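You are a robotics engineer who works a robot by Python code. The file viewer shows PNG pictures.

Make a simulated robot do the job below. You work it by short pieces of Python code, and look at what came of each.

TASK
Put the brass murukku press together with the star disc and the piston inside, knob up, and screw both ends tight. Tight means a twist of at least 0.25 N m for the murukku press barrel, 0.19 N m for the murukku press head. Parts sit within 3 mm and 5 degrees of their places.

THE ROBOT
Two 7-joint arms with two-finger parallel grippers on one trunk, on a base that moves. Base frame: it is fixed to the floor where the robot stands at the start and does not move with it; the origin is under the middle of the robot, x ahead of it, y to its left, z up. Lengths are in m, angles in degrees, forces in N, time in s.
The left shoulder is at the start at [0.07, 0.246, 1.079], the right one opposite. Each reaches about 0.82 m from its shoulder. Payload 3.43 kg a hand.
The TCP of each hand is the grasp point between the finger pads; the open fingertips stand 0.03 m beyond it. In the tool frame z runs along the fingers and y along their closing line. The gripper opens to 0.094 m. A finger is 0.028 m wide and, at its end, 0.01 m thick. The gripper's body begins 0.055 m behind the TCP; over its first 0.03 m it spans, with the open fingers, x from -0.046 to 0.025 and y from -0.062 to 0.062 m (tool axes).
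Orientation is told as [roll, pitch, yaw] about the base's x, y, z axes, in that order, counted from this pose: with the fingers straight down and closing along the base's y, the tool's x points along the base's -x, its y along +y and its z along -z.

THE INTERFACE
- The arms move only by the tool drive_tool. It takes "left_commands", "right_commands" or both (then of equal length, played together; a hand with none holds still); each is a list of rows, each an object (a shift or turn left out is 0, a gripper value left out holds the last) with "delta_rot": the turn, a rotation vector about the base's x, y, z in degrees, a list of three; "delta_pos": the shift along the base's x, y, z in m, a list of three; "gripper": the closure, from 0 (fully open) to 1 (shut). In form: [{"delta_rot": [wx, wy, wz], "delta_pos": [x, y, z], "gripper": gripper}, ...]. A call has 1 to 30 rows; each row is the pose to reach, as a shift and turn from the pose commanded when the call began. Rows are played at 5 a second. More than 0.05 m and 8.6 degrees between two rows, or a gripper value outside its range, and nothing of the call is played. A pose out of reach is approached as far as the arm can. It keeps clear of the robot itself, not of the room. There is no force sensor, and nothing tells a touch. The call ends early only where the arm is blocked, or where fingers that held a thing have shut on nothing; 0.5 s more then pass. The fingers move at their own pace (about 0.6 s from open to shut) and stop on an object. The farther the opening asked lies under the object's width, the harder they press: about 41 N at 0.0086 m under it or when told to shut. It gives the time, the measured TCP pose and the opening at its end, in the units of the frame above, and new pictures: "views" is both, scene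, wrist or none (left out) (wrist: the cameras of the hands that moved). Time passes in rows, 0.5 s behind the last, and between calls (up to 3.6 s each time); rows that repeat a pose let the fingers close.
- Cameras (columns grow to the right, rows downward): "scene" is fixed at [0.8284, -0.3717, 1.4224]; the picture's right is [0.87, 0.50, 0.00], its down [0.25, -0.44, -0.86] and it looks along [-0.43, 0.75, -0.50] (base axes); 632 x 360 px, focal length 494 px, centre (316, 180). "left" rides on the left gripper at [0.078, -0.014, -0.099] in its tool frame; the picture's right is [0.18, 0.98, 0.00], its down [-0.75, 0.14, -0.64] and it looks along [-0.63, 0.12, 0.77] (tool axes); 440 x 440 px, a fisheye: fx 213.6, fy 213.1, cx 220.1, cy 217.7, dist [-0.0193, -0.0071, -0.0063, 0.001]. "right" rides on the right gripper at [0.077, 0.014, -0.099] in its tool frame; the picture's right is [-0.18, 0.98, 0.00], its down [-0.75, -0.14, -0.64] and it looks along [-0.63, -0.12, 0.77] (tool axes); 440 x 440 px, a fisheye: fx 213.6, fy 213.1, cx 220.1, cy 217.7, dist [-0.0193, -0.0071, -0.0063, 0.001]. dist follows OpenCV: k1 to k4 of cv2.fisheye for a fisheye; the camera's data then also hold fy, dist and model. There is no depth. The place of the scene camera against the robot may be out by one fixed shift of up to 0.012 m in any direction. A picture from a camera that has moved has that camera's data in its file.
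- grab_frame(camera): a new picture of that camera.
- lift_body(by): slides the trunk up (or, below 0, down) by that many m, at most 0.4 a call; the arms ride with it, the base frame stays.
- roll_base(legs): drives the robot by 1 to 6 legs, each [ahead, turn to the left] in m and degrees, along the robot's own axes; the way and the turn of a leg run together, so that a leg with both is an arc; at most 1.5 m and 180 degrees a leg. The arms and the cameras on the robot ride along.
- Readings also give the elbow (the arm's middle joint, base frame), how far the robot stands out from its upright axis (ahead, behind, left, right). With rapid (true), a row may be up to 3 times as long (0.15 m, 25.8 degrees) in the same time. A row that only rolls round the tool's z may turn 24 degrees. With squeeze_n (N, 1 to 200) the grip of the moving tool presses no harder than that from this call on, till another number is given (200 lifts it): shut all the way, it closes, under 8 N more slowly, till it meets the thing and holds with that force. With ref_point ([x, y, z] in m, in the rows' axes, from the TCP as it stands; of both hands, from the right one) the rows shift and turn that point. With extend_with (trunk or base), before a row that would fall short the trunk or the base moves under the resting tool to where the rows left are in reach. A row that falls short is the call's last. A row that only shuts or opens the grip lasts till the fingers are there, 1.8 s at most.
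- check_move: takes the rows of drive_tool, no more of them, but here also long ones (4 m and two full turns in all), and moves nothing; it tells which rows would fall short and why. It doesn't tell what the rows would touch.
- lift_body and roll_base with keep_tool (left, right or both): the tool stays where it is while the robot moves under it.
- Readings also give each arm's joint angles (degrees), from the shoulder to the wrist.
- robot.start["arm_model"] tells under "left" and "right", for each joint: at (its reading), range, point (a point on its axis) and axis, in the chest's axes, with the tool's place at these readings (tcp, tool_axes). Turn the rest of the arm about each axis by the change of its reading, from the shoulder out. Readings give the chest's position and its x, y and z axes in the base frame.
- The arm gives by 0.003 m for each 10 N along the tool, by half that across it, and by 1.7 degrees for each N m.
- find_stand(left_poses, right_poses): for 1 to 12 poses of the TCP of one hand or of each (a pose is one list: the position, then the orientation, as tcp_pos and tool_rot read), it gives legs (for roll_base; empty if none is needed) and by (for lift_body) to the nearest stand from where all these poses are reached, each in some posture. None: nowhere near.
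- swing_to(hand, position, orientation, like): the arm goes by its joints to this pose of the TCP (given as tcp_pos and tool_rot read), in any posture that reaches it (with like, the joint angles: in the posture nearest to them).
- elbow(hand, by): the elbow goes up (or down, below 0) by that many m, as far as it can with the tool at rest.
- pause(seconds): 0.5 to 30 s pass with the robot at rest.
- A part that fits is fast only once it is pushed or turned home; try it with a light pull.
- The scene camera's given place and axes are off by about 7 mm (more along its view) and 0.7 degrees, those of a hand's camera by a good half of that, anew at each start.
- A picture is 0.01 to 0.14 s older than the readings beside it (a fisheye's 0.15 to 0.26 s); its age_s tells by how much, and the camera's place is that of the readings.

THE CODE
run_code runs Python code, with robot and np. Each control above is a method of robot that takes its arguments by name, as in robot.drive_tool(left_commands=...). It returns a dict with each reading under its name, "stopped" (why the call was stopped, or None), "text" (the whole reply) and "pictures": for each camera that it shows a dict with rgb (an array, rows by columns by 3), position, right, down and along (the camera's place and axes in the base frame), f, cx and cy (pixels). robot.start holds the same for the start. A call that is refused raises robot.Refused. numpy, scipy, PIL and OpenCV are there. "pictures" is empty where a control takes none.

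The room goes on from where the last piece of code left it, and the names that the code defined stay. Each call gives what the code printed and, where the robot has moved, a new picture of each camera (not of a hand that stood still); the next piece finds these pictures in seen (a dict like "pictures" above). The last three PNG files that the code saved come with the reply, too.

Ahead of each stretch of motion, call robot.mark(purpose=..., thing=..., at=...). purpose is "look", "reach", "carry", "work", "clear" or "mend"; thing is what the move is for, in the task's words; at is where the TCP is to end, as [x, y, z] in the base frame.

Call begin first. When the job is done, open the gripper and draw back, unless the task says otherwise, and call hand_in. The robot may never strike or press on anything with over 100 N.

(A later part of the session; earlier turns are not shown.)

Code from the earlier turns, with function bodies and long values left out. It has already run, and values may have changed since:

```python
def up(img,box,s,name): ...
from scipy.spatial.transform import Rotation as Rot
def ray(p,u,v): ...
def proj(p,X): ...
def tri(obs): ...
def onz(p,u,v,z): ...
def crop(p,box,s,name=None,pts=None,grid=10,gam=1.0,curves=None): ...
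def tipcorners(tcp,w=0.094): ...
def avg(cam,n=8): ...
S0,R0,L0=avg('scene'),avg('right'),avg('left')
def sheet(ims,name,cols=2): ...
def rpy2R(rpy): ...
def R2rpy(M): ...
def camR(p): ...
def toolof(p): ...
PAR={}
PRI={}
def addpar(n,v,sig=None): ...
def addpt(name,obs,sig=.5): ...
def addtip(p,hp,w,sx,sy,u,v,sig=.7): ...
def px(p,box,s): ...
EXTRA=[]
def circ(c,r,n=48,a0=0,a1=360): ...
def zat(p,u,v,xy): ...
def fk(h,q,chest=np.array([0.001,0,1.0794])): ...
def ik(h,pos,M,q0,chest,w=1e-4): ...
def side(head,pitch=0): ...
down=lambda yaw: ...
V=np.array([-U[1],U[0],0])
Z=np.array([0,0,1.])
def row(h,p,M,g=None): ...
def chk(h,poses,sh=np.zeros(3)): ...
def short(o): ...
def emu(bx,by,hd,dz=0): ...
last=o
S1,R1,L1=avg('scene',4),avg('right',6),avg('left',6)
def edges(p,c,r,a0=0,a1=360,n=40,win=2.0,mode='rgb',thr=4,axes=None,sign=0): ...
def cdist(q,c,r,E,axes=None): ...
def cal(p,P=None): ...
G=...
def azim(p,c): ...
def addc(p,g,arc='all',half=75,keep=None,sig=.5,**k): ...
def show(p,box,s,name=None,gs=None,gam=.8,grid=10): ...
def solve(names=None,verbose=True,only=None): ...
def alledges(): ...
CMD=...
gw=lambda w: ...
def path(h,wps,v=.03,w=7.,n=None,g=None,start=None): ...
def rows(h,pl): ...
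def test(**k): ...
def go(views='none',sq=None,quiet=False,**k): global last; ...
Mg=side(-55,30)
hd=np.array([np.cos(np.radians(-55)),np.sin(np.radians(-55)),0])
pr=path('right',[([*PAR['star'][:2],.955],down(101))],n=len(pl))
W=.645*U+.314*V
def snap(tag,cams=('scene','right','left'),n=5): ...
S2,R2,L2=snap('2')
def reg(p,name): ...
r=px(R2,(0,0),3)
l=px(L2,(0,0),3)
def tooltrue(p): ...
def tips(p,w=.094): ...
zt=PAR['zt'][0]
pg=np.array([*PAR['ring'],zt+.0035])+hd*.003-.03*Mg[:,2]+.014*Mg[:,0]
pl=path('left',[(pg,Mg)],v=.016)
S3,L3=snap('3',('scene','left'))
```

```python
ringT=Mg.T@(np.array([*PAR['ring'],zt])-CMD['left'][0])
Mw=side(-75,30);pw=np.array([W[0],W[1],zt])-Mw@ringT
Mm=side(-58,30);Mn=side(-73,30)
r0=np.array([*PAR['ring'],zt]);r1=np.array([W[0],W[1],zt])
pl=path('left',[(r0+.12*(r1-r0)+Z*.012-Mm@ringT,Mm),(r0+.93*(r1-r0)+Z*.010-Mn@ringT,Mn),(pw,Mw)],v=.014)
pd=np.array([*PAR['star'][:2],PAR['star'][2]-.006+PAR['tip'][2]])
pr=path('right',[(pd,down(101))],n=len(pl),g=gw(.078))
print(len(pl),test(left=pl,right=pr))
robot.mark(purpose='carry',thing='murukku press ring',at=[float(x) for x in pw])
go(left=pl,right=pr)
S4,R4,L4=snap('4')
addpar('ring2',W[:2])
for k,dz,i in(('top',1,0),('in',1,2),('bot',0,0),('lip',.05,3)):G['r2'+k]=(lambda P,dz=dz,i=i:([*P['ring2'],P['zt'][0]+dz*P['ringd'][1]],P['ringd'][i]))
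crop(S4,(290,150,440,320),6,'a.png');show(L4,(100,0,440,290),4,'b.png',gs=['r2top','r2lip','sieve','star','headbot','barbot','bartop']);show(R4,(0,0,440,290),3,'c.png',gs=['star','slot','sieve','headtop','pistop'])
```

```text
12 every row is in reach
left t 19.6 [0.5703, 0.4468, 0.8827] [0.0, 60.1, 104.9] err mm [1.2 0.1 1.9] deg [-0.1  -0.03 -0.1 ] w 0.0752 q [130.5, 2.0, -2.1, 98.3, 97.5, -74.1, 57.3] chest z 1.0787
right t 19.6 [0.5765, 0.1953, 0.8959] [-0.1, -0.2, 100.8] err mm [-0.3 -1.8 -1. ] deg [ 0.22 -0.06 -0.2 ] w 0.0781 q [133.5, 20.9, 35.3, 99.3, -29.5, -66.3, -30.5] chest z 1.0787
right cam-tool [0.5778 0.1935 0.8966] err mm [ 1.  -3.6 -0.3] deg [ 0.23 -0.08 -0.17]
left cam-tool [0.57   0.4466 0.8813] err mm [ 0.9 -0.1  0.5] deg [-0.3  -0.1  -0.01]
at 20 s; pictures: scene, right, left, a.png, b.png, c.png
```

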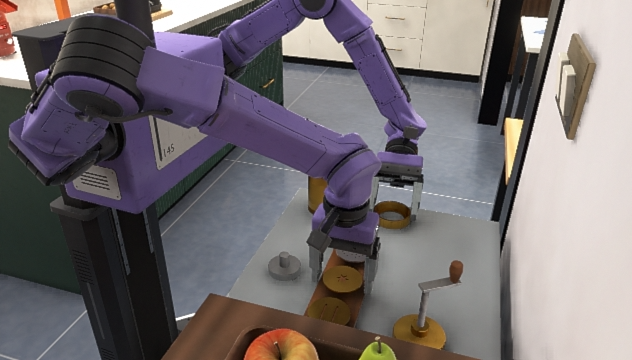

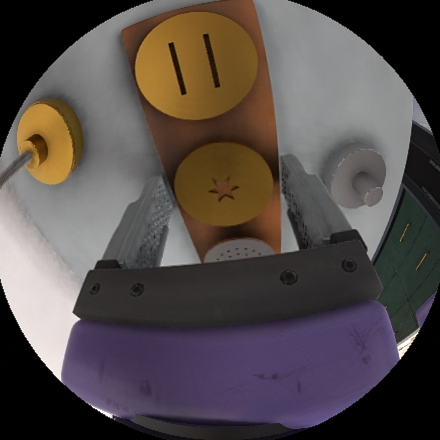

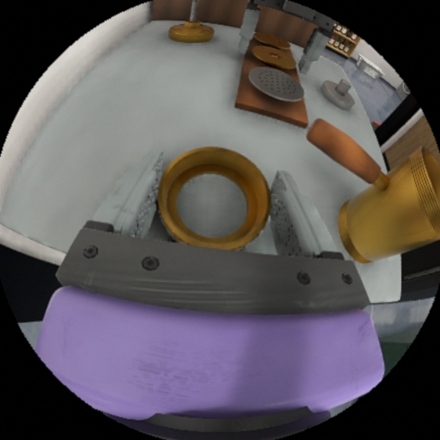

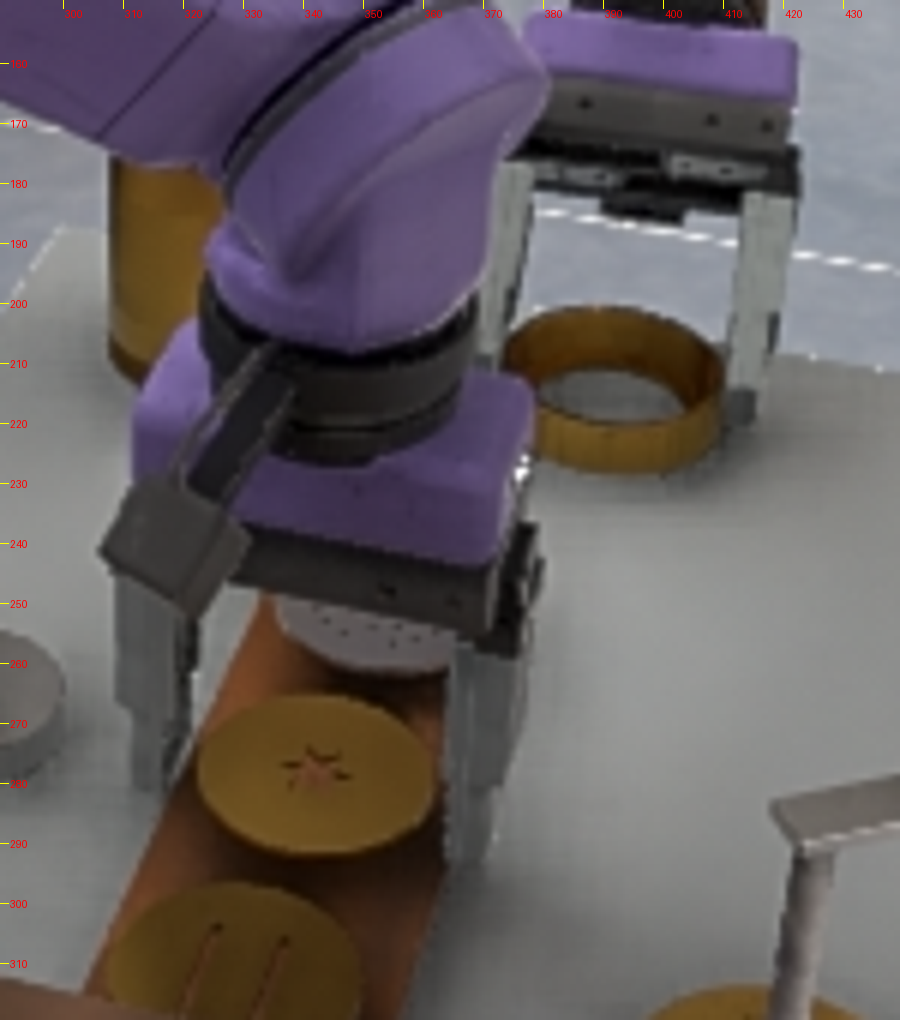

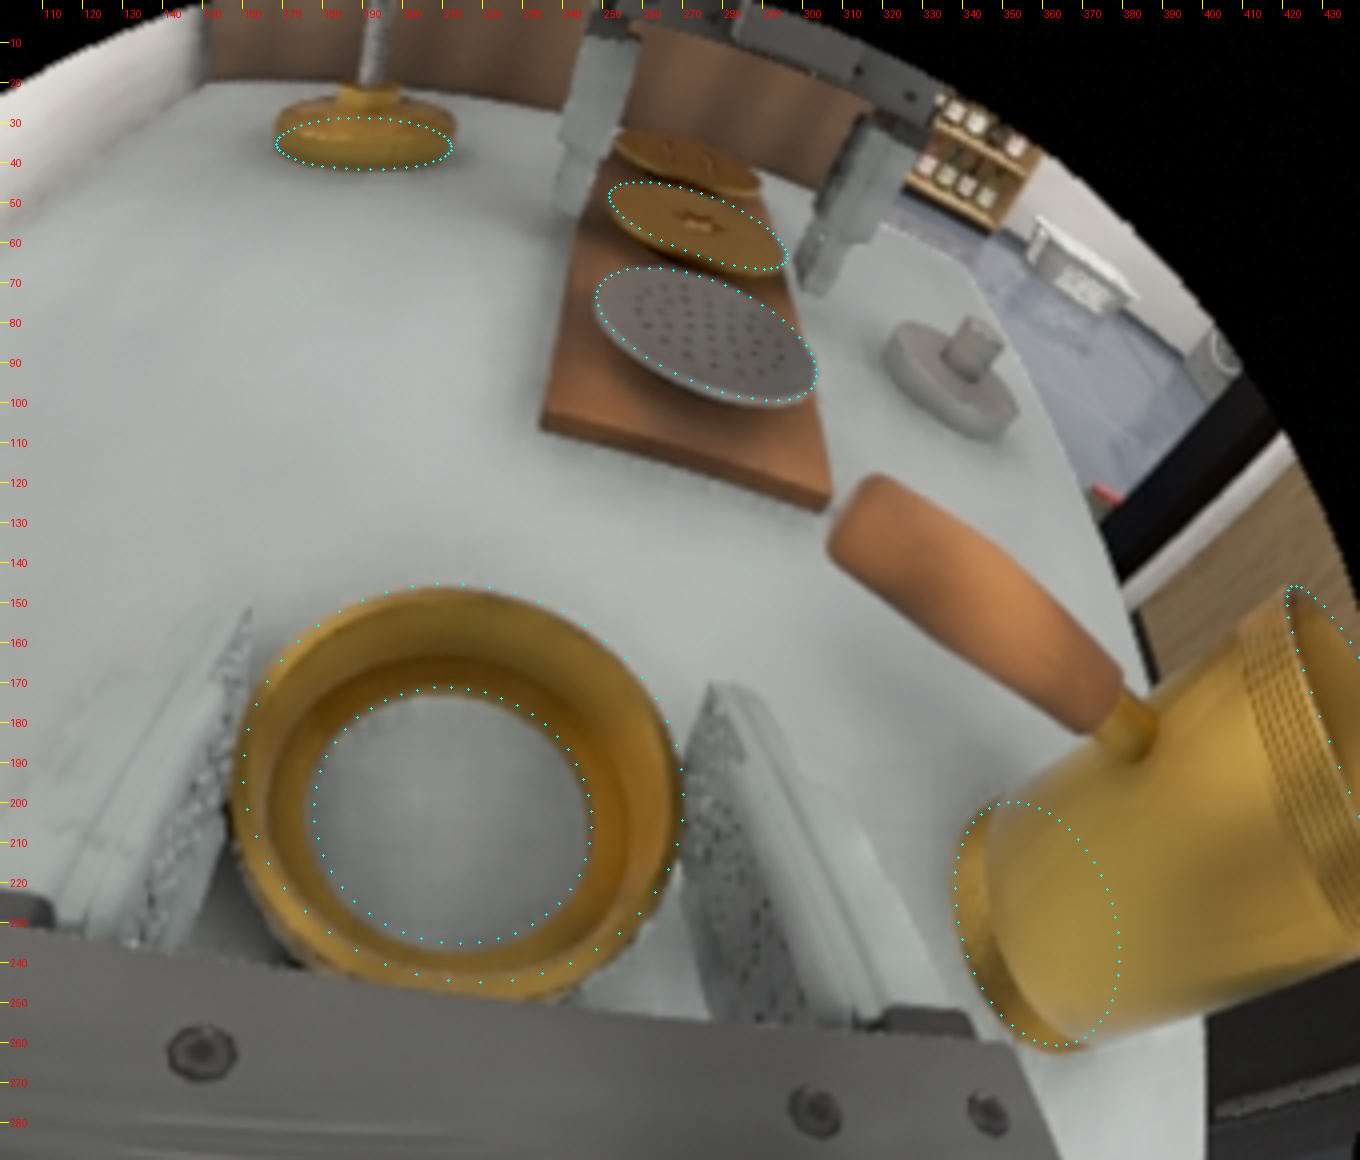

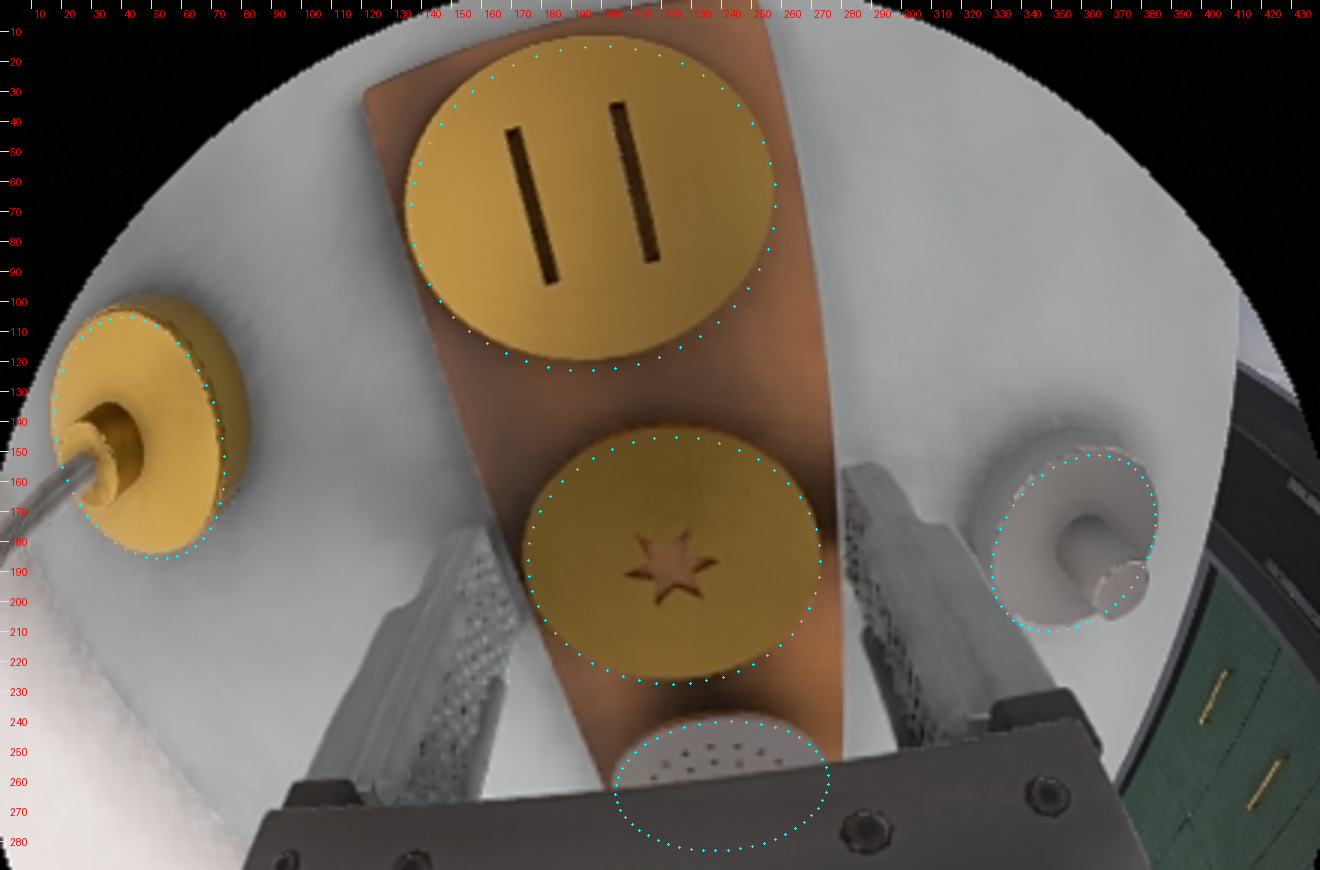

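```python
for n in list(PRI):
    if n.startswith('pn_'):PRI[n]=(np.zeros(6),np.array([.001]*3+[.002]*3))
def reg(p,name):
    p['pn']='pn_'+name;p['name']=name;addpar(p['pn'],np.zeros(6),[.001]*3+[.002]*3)
r=px(R4,(0,0),3);l=px(L4,(100,0),4)
addpt('rk4',[r(362,91)]);addpt('star',[r(671,566),l(696,222)]);addpt('knob',[r(1121,591),l(983,334)]);addpt('rk1',[l(833,497)]);addpt('rk2',[l(540,413)])
solve(['pn_R4','pn_L4'],False,[R4,L4])
PRI['ringd']=(np.array([.0376,.02,.0345,.0255]),np.array([.0002,.002,.001,.002]))
addpar('discth',[.002])
G['sievebot']=lambda P:(P['sieve']-[0,0,P['discth'][0]],P['discr'][0])
for it in range(2):
    addc(R4,'star');addc(R4,'slot');addc(R4,'sieve','near',60);addc(R4,'headbot','near',60,mode='y',sign=-1);addc(R4,'headtop',(40,100),mode='y',sign=-1);addc(R4,'headtop',(-70,-20),mode='y',sign=-1);addc(R4,'pistop',(200,280),mode='g')
    addc(L4,'sieve','far',70);addc(L4,'sievebot','near',60);addc(L4,'headbot','near',70,mode='y',sign=-1);addc(L4,'barbot','near',70,mode='y',sign=-1)
    addc(L4,'r2lip',mode='y',sign=1,win=3);addc(L4,'r2in','far',100,mode='g',sign=1);addc(L4,'r2top','far',60,mode='y',sign=-1)
    addc(S4,'r2top','far',60,mode='b');addc(S4,'r2bot','near',45,mode='b')
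    solve(verbose=(it==1))
for h,p in(('left',L4),('right',R4)):print(h,tooltrue(p)[0],((tooltrue(p)[0]-CMD[h][0])*1000).round(1),Rot.from_matrix(tooltrue(p)[1]@CMD[h][1].T).as_rotvec(degrees=True).round(2))
t,Tr=tooltrue(R4);print('disc in tool',Tr.T@(PAR['star']-t))
crop(L4,(230,20,330,110),10,'a.png',proj(cal(L4),tips(R4,.078)),curves=[proj(cal(L4),circ(*G['star'](PAR)))])
crop(S4,(300,190,430,305),8,'b.png',proj(cal(S4),np.r_[tips(R4,.078),tips(L4,.0752)]))
Lc=cal(L4);print('edge',[onz(Lc,*q,PAR['zt'][0])@V for q in[(372,303),(398,301),(5,243),(55,263)]],[onz(cal(S4),*q,PAR['zt'][0])@V for q in[(300,187.3),(430,209.7),(495,221)]])
print('handle',tri([(cal(S0),364,199.5),(cal(L0),191,172),(cal(L4),312,127),(cal(R1),258,66)]))
```

```text
rms 0.83
rms 0.71
rms 0.71
scene [ 4.3  4.  -1.8  2.6 22.9  1.9  0.1] +- [1.1 1.3 4.8 1.3 1.4 1.2 5.5]
left [ 1.8  4.1  5.4 -3.1  0.5  3.4  3.3] +- [0.7 0.7 1.3 1.9 1.8 1.7 2.1]
right [-0.2  1.5  7.2 -1.9 -8.1 -1.4  1.6] +- [0.7 0.9 1.1 1.9 1.9 1.6 2.1]
tip [13.8  0.8 29.8] +- [0.2 0.2 1. ]
knob [469.1 190.4 885.1] +- [0.4 0.5 1.1]
star [577.2 196.9 873.2] +- [0.4 0.4 1.1]
slot [592.7 118.4 873.3] +- [0.4 0.4 1.1]
sieve [561.5 275.3 873. ] +- [0.4 0.4 1.1]
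rk1 [514.  309.  857.6] +- [0.5 0.6 1.1]
rk2 [591.9 324.5 857.6] +- [0.5 0.6 1.1]
rk3 [561.7  69.5 857.6] +- [0.6 0.6 1.1]
rk4 [639.9  85.2 857.7] +- [0.5 0.6 1.1]
btop [434.1 398.  950.1] +- [0.7 0.7 1.5]
rtop [708.2 401.3 868.1] +- [1.2 1.6 1.9]
drift [ 0.5  0.  -0. ] +- [0.7 0.7 0.8]
zt [850.1] +- [1.1]
ring [708.2 400.6] +- [0.5 0.5]
ringd [36.4 20.1 35.1 26.1] +- [0.2 0.3 0.2 0.1]
bar [434.9 398. ] +- [0.4 0.4]
bard [ 30.8 100.1  29.8] +- [0.2 0.4 0.1]
discr [32.3] +- [0.1]
head [723.  153.1] +- [0.5 0.5]
headd [37.1 16. ] +- [0.1 0.3]
pisd [27.9 13.7  8.5] +- [0.2 0.5 0.2]
ring2 [573.1 432.2] +- [0.5 0.4]
discth [2.5] +- [0.3]
left [0.5698 0.4461 0.8809] [ 0.7 -0.6  0. ] [-0.4  -0.07  0.  ]
right [0.5775 0.1952 0.8961] [ 0.7 -1.9 -0.8] [ 0.3  -0.03 -0.15]
disc in tool [-0.0016  0.0001  0.0229]
edge [np.float64(0.3770057723620965), np.float64(0.3768555798417222), np.float64(0.3900477760611475), np.float64(0.3860913262856318)] [np.float64(0.371814278860687), np.float64(0.37264480334387656), np.float64(0.372647864415231)]
handle (array([0.5327, 0.3827, 0.9105]), [0.001, 0.0008, 0.0005, 0.0007])
at 20 s; pictures: a.png, b.png
```

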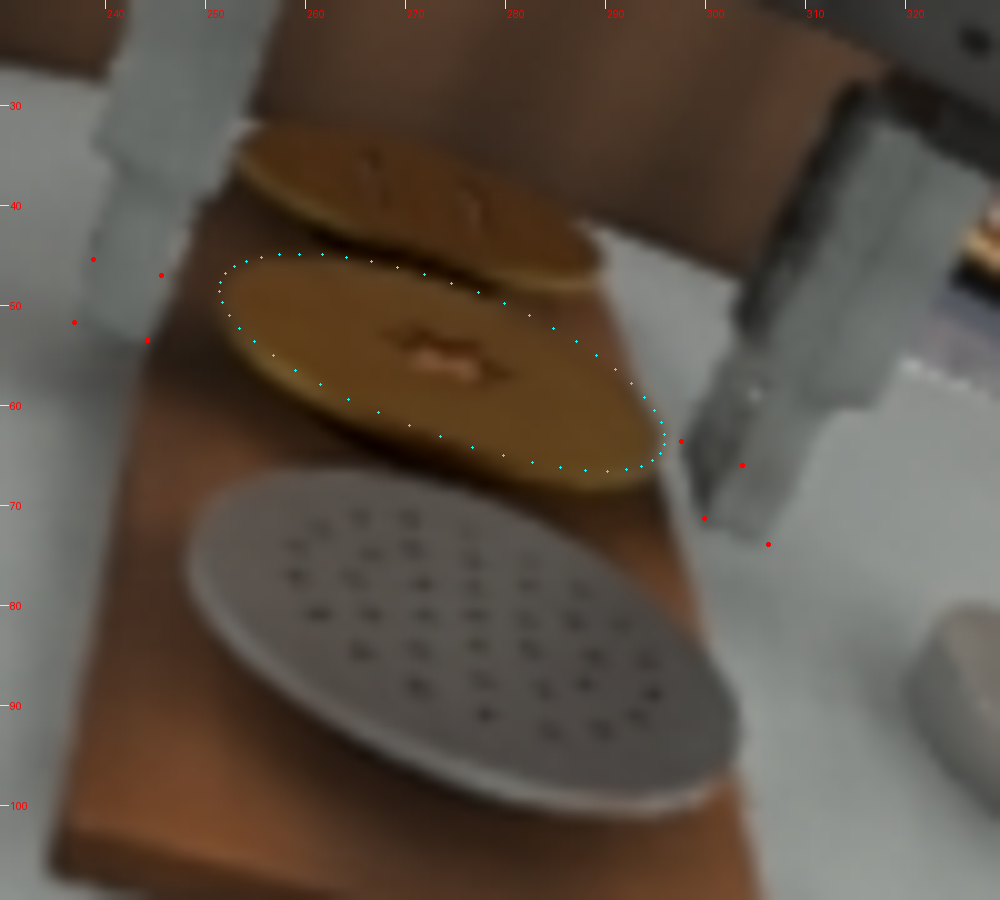

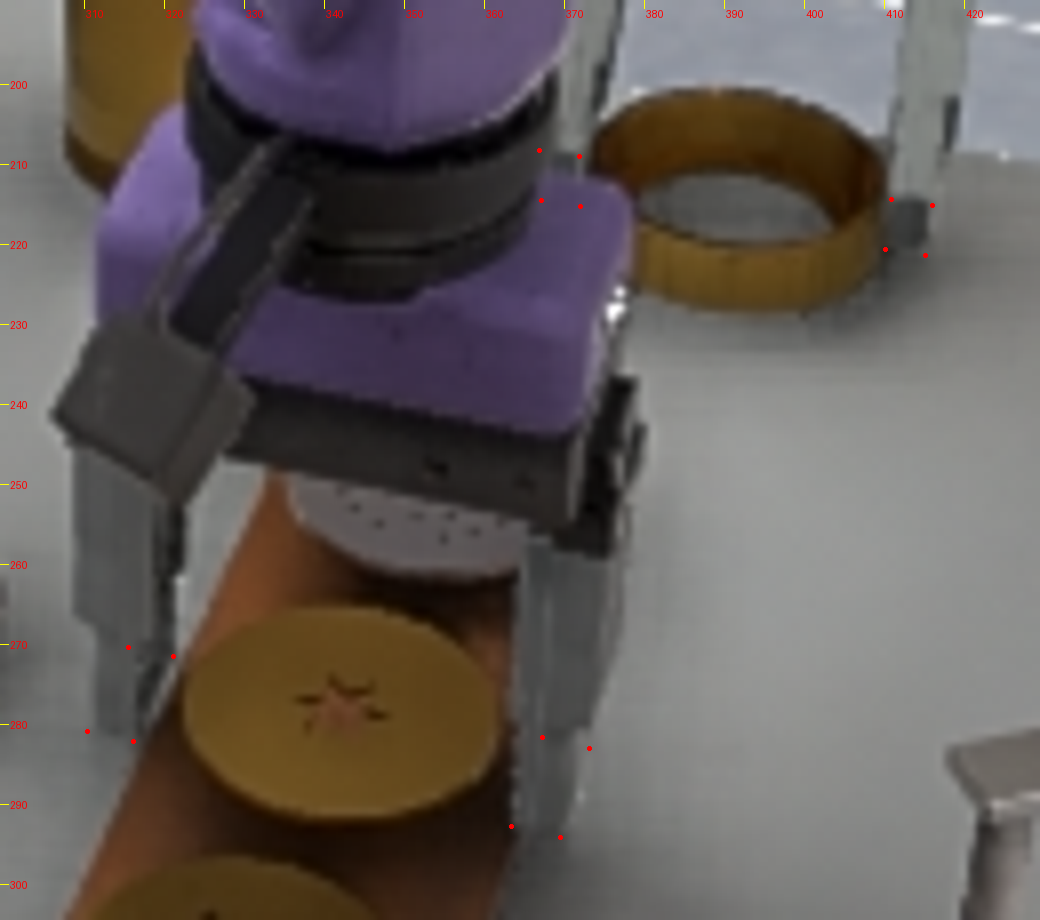

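```python
zt=PAR['zt'][0];W=np.array([*PAR['ring2'],0]);hd=side(-75)[:,2]
def hold(pitch,fw,hh):
    M=side(-75,pitch);return (W+Z*(zt+hh)+hd*fw-.03*M[:,2]+.014*M[:,0],M)
robot.mark(purpose='reach',thing='star disc',at=[float(x) for x in CMD['right'][0]])
go(left=[(*CMD['left'],gw(.084))],right=[(*CMD['right'],1.0)],sq=20)
assert .058<last['right_width']<.068
CMD['right'][0]=CMD['right'][0]+np.array([.0005,-.001,-.0004])
pl=path('left',[hold(15,.006,.0055),hold(1,.008,.0052)],w=5);pl=pl+[pl[-1]]+[(*pl[-1][:2],1.0)]
p0=CMD['right'][0];ph=W+Z*(zt+.02+.022+.03)
pr=path('right',[(p0+Z*.03,down(101)),(np.array([.58,.30,.965]),down(65)),(np.array([.577,.41,.958]),down(22)),(ph,down(15))],v=.022,w=6.5)
print(len(pl),len(pr),test(left=pl+[pl[-1]]*(len(pr)-len(pl)),right=pr))
robot.mark(purpose='carry',thing='star disc',at=[float(x) for x in ph-Z*.02])
go(left=pl,right=pr)
S5,R5,L5=snap('5')
crop(S5,(300,100,460,250),6,'a.png');show(L5,(80,50,380,290),4,'b.png',gs=['r2top','r2lip']);show(R5,(100,70,350,290),5,'c.png',gs=['r2top','r2lip'])
```

```text
left t 20.5 [0.5692, 0.445, 0.8819] [0.2, 59.6, 105.2] err mm [ 0.1 -1.7  1.1] deg [0.36 0.2  0.03] w 0.0843 q [130.6, 1.0, -2.7, 98.3, 98.3, -74.7, 57.6] chest z 1.0785
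right t 20.5 [0.5778, 0.1962, 0.8952] [-0.1, -0.2, 100.8] err mm [ 1.  -0.9 -1.7] deg [ 0.22 -0.06 -0.2 ] w 0.0635 q [133.5, 20.9, 35.3, 99.3, -29.5, -66.3, -30.5] chest z 1.0785
9 19 every row is in reach
left t 25.4 [0.5672, 0.4515, 0.8706] [7.6, 88.9, 112.8] err mm [-0.2 -1.7  0.8] deg [0.05 0.16 0.2 ] w 0.0756 q [113.3, 19.1, 8.6, 89.8, 105.0, -92.7, 53.0] chest z 1.079
right t 25.4 [0.5733, 0.4302, 0.9209] [-0.1, 0.2, 15.4] err mm [ 0.2 -2.  -1.2] deg [-0.15  0.17  0.4 ] w 0.0635 q [120.7, -16.5, 44.2, 57.2, -7.6, -83.6, 65.6] chest z 1.079
right cam-tool [0.5731 0.4302 0.9221] err mm [ 0. -2. -0.] deg [-0.17  0.09  0.38]
left cam-tool [0.5686 0.4514 0.8708] err mm [ 1.2 -1.9  1. ] deg [0.03 0.15 0.29]
at 25 s; pictures: scene, right, left, a.png, b.png, c.png
```

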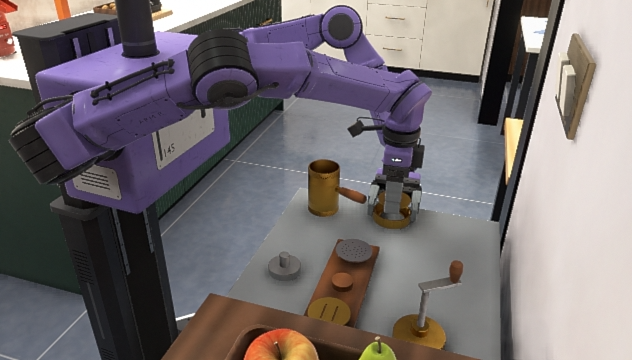

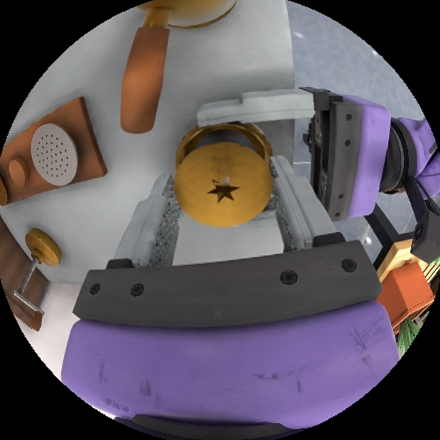

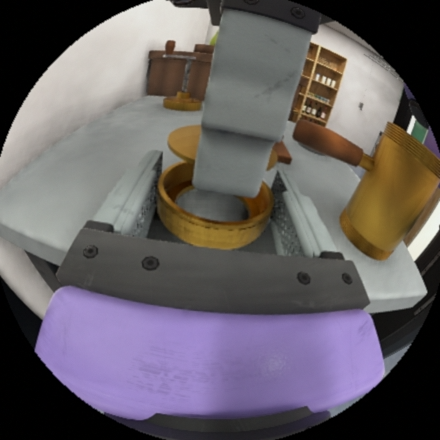

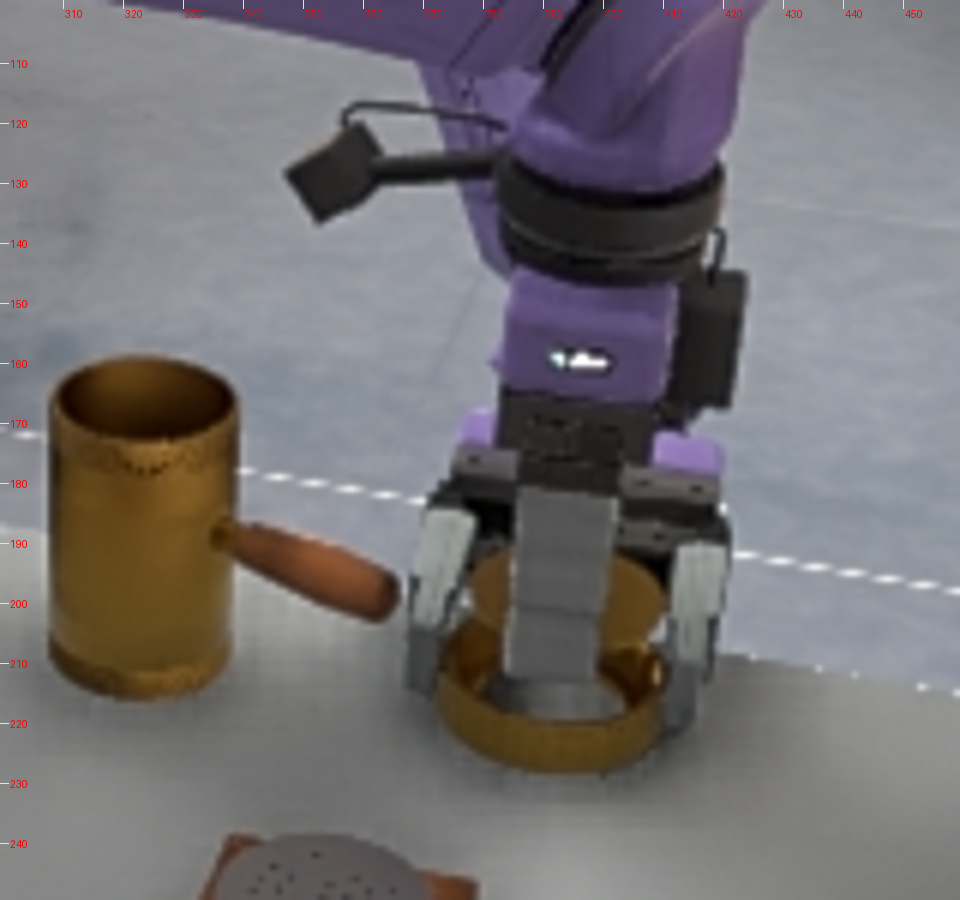

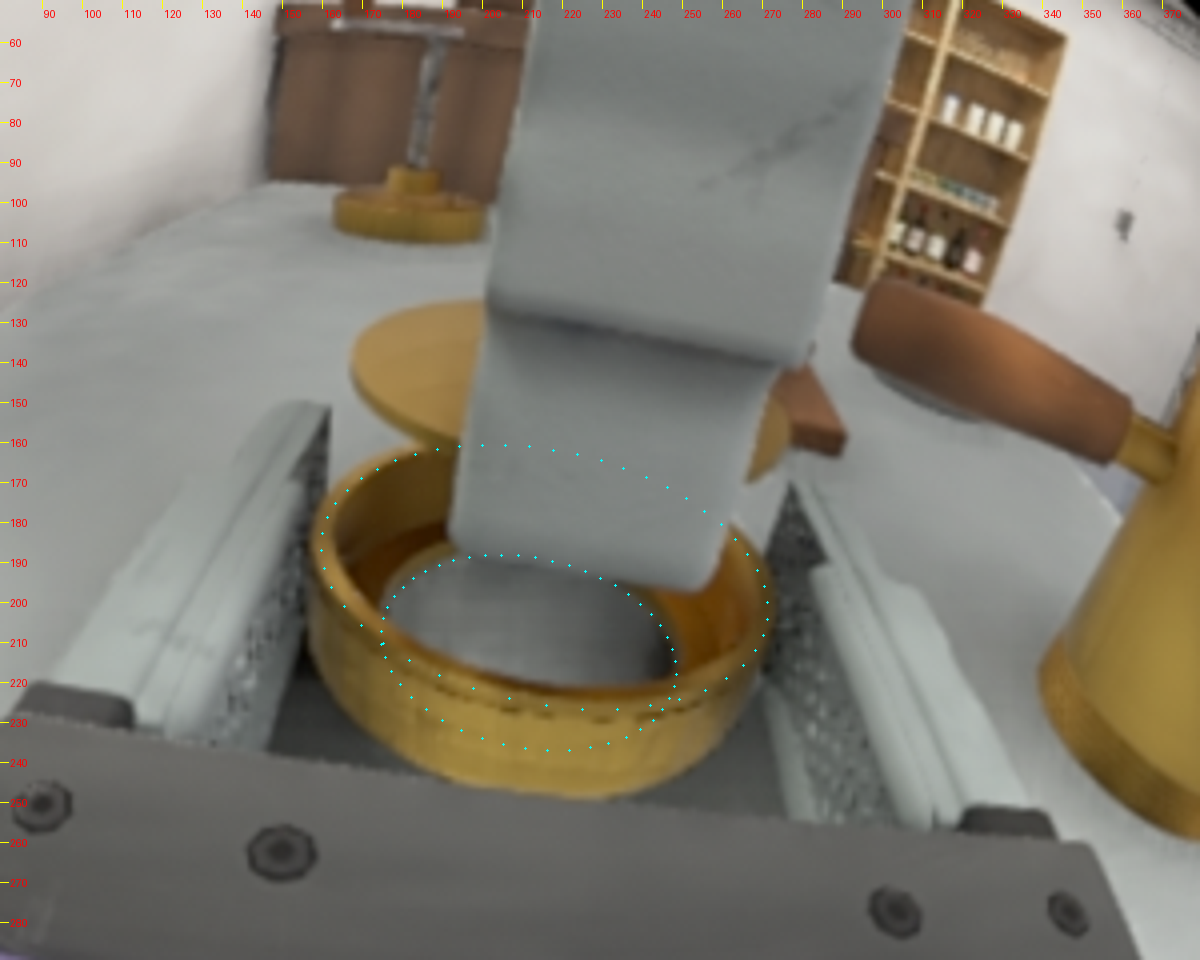

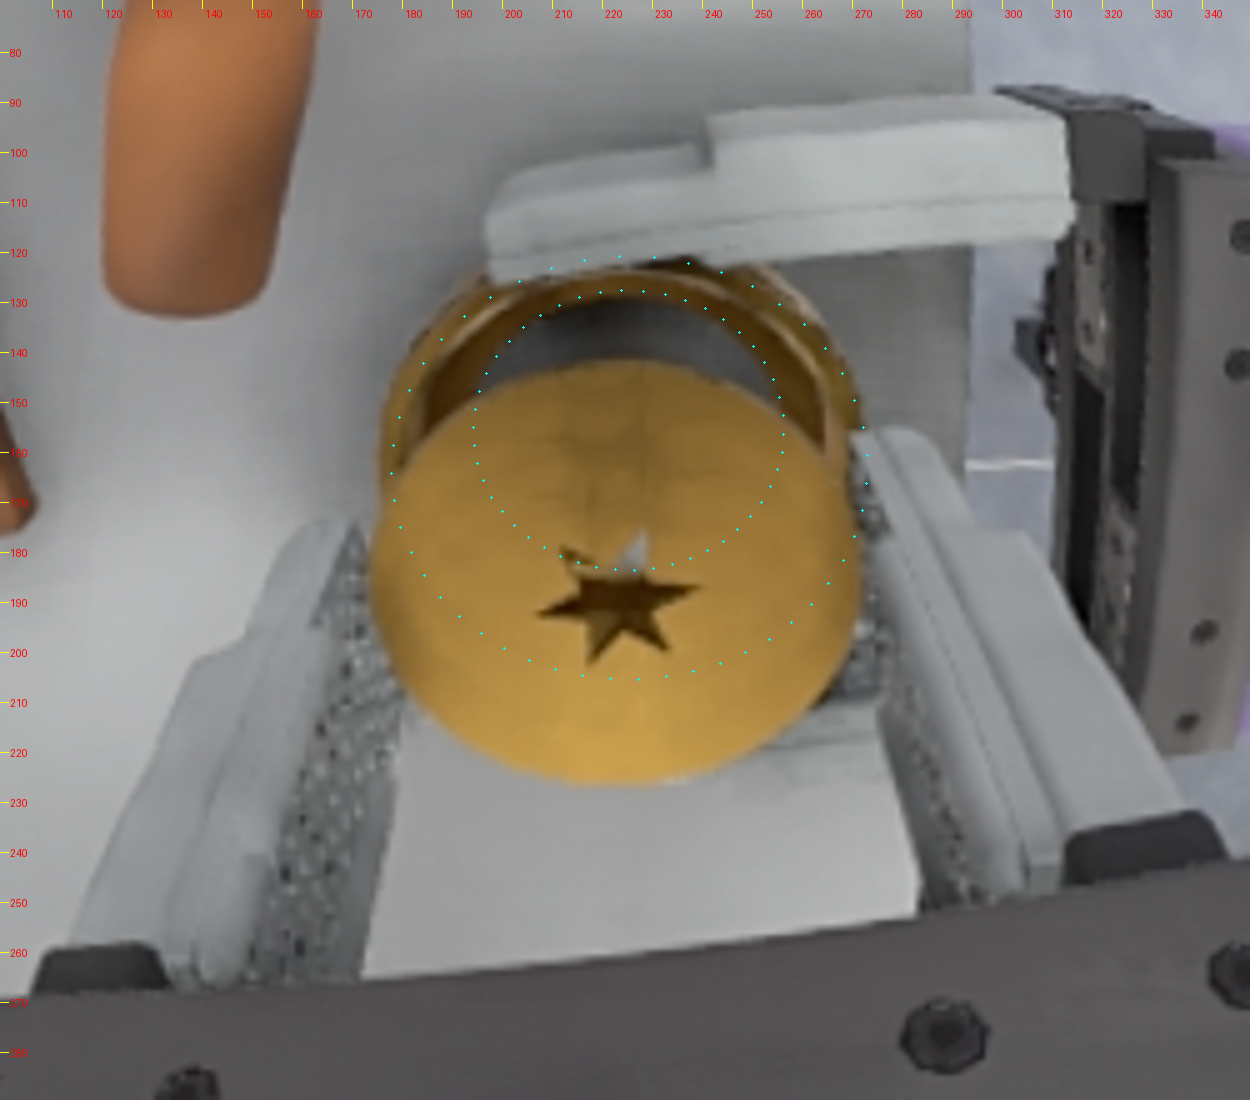

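```python
addpar('ring3',[*PAR['ring2'],0.0]);PRI['ring3']=(PAR['ring3'].copy(),np.array([.01,.01,.0002]));addpar('r3d',[.0376,.02,.0345,.0262]);addpar('disc5',tooltrue(R5)[0]+tooltrue(R5)[1]@[-.0016,0,.0229])
for k,dz,i in(('top',1,0),('in',1,2),('bot',0,0),('lip',.0,3)):G['r3'+k]=(lambda P,dz=dz,i=i:([*P['ring3'][:2],P['zt'][0]+P['ring3'][2]+dz*P['r3d'][1]],P['r3d'][i]))
G['d5']=lambda P:(P['disc5'],P['discr'][0]);G['d5b']=lambda P:(P['disc5']-[0,0,P['discth'][0]],P['discr'][0])
notf=lambda u,v:not(188+(185-v)*.16<u<262+(190-v)*.33 and v<202)
for it in range(3):
    addc(R5,'sieve',win=3);addc(R5,'headbot','near',60,mode='y',sign=-1);addc(R5,'d5',win=2.5,mode='y' if 0 else 'rgb',n=40)
    addc(R5,'r3bot',(235,275),mode='y',sign=-1,win=3,n=8);addc(R5,'r3bot',(112,150),mode='y',sign=-1,win=3,n=8)
    addc(L5,'headbot','near',70,mode='y',sign=-1);addc(L5,'barbot','near',70,mode='y',sign=-1)
    addc(L5,'r3bot','near',70,mode='y',sign=-1,win=3,n=20,keep=lambda u,v:not 195<u<235);addc(L5,'r3in',n=40,mode='g',sign=1,win=2.5,keep=notf)
    addc(L5,'r3top',(-40,0),mode='y',sign=-1,win=3,n=6,keep=notf)
    addc(L5,'d5','far',100,mode='y',sign=-1,win=3.5,n=30,keep=lambda u,v:u<197);addc(L5,'d5b','near',80,mode='y',sign=-1,win=3.5,n=30,keep=lambda u,v:notf(u,v) and not 178<u<200)
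    addc(S5,'r3bot','near',55,mode='b');addc(S5,'r3in','near',55,mode='rgb')
    solve(['pn_R5','pn_L5','ring3','r3d','disc5'],it==2,[R5,L5,S5])
print('disc-ring',((PAR['disc5']-G['r3top'](PAR)[0])*1000).round(1))
for h,p in(('left',L5),('right',R5)):print(h,tooltrue(p)[0],((tooltrue(p)[0]-CMD[h][0])*1000).round(1),Rot.from_matrix(tooltrue(p)[1]@CMD[h][1].T).as_rotvec(degrees=True).round(2))
t,Tr=tooltrue(R5);print('disc in tool',Tr.T@(PAR['disc5']-t))
show(L5,(140,80,300,260),6,'b.png');show(R5,(160,105,290,240),7,'c.png');show(S5,(360,180,430,240),12,'a.png',gs=['d5','r3in','r3bot'])
```

```text
rms 1.39
rms 1.32
rms 1.25
ring3 [574.2 433.5   0.6] +- [0.2 0.2 0.2]
r3d [38.3 17.5 35.  26.2] +- [  0.1   0.3   0.1 100. ]
disc5 [575.4 432.2 899.3] +- [0.2 0.3 0.2]
disc-ring [ 1.2 -1.3 31.1]
left [0.5686 0.4539 0.8697] [ 1.2  0.7 -0. ] [0.04 0.11 0.32]
right [0.5739 0.4323 0.9215] [ 0.9  0.  -0.5] [-0.08  0.16  0.42]
disc in tool [-0.0014 -0.0005  0.0223]
at 25 s; pictures: b.png, c.png, a.png
```

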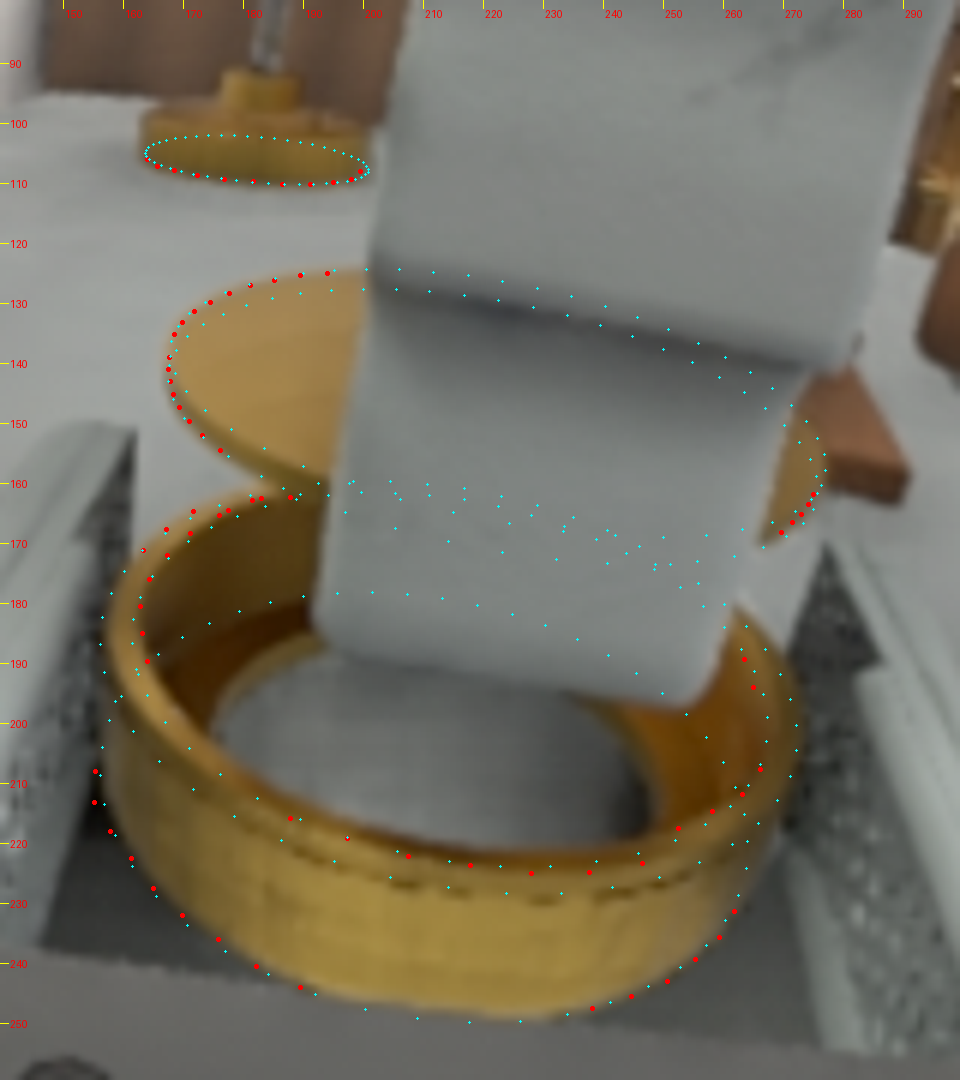

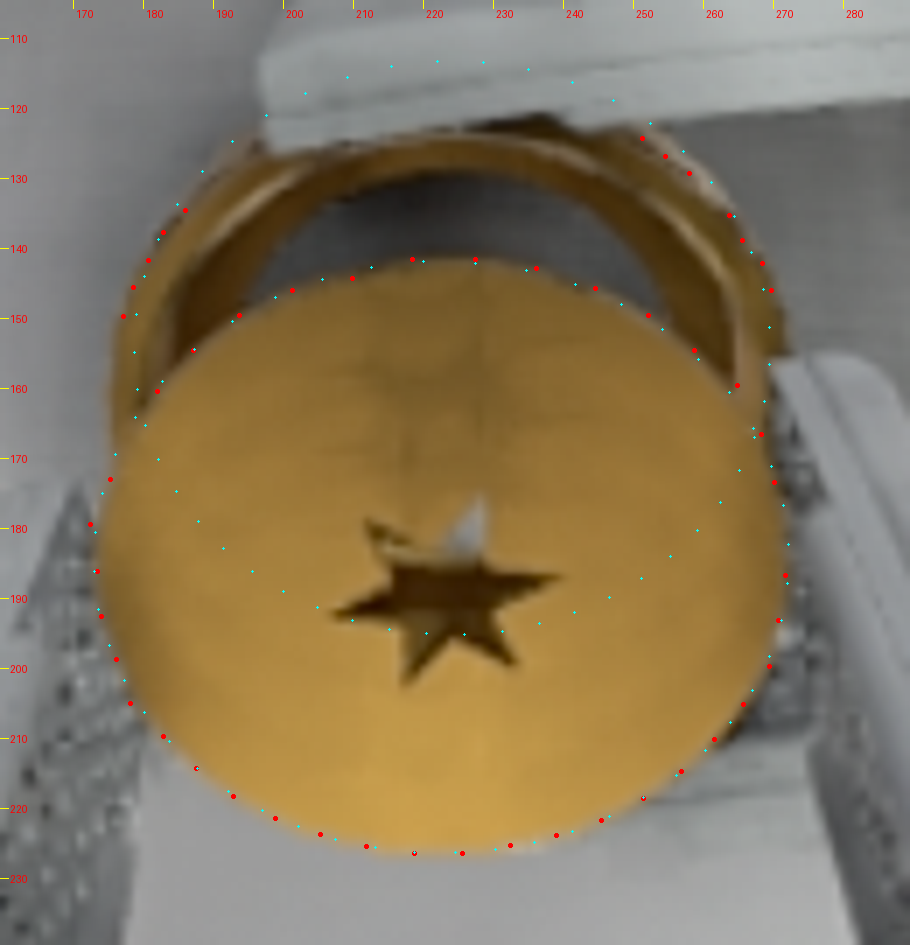

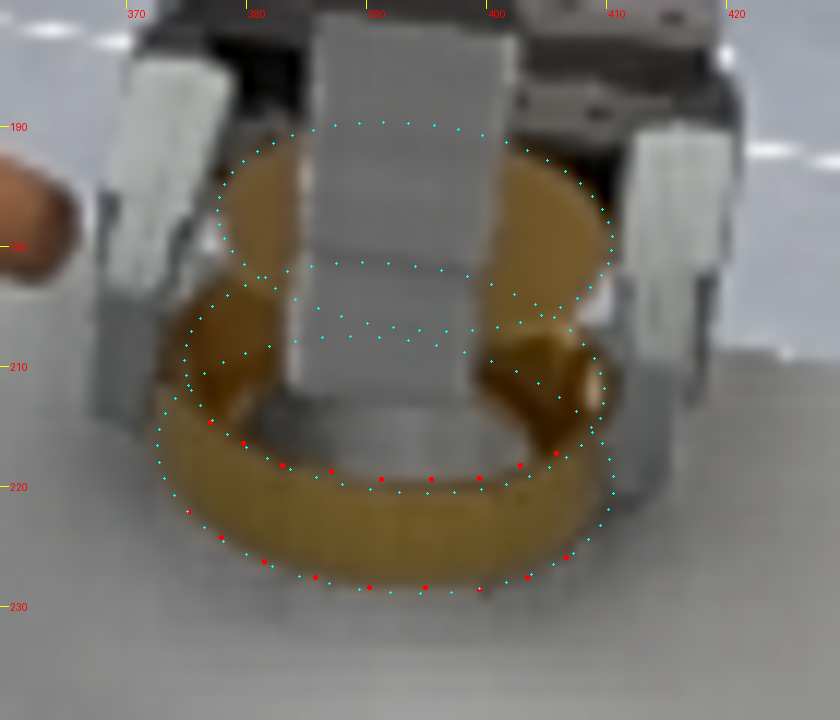

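```python
addpar('r3d',[.0377,.02,.0347,.0262],[.0001,.0003,.0003,.0003]);PAR['ring3'][2]=0;PAR['ring3'][:2]=[.5738,.4328]
for it in range(3):
    addc(R5,'r3bot',(235,275),win=2,n=8);addc(R5,'r3bot',(112,150),win=2,n=8);addc(R5,'r3lip',(150,235),win=3,n=10,mode='y',sign=1)
    addc(L5,'r3bot','near',70,win=2.5,n=20,keep=lambda u,v:not 195<u<235 and v>222);addc(L5,'r3in',n=40,mode='g',sign=1,win=2.5,keep=notf)
    addc(L5,'r3lip','far',100,win=2.5,n=30,keep=notf,mode='b')
    addc(L5,'r3top',(-40,0),mode='b',sign=1,win=2,n=6,keep=notf)
    addc(S5,'r3bot','near',55,mode='b');addc(S5,'r3in','near',55,mode='rgb')
    addc(L5,'barbot','near',70,mode='b');addc(L5,'headbot','near',70,mode='b')
    solve(['pn_R5','pn_L5','ring3','r3d','disc5'],it==2,[R5,L5,S5])
print('disc-ring',((PAR['disc5']-G['r3top'](PAR)[0])*1000).round(1))
solve(verbose=['left','right','scene','tip','zt','ring3','ring2','r3d','disc5','bar','bard'])
print('disc-ring',((PAR['disc5']-G['r3top'](PAR)[0])*1000).round(1))
for h,p in(('left',L5),('right',R5)):print(h,tooltrue(p)[0],((tooltrue(p)[0]-CMD[h][0])*1000).round(1),Rot.from_matrix(tooltrue(p)[1]@CMD[h][1].T).as_rotvec(degrees=True).round(2))
t,Tr=tooltrue(R5);print('disc in tool',Tr.T@(PAR['disc5']-t));t,Tr=tooltrue(L5);print('ring in left tool',Tr.T@(G['r3bot'](PAR)[0]-t))
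show(L5,(140,110,300,260),6,'b.png',gs=['r3top','r3in','r3bot','r3lip','d5']);show(R5,(160,105,290,240),7,'c.png',gs=['r3top','r3in','r3bot','r3lip','d5'])
```

```text
rms 1.17
rms 1.13
rms 1.06
ring3 [573.7 432.7   0.4] +- [0.2 0.2 0.2]
r3d [37.7 19.8 34.9 24.9] +- [0.1 0.2 0.1 0.1]
disc5 [575.3 432.  899.5] +- [0.2 0.3 0.2]
disc-ring [ 1.6 -0.6 29.3]
rms 0.77
scene [ 4.6  3.3 -0.8  2.8 22.3  2.3 -1.3] +- [1.  1.3 4.6 1.2 1.3 1.2 5.4]
left [ 2.4  4.9  4.  -0.6 -1.   3.4  5.7] +- [0.6 0.6 1.  1.6 1.6 1.5 1.9]
right [ 0.   2.2  7.  -1.  -6.9 -1.7  0.7] +- [0.6 0.8 0.9 1.6 1.6 1.5 1.7]
tip [13.8  0.8 28.9] +- [0.2 0.2 0.9]
zt [851.2] +- [0.9]
bar [434.6 397.8] +- [0.4 0.3]
bard [31.  99.9 29.8] +- [0.2 0.4 0.1]
ring2 [572.8 432. ] +- [0.5 0.4]
ring3 [573.3 432.3   0.3] +- [0.4 0.4 0.2]
r3d [37.7 19.8 34.9 24.9] +- [0.1 0.2 0.1 0.1]
disc5 [574.9 431.8 900.4] +- [0.4 0.4 0.9]
disc-ring [ 1.6 -0.5 29.1]
left [0.5687 0.4522 0.8704] [ 1.3 -1.1  0.6] [-0.09  0.09  0.32]
right [0.5734 0.4314 0.9219] [ 0.3 -0.8 -0.2] [-0.08  0.16  0.44]
disc in tool [-0.0016 -0.      0.0215]
ring in left tool [-0.0186  0.0008  0.0206]
at 25 s; pictures: b.png, c.png
```

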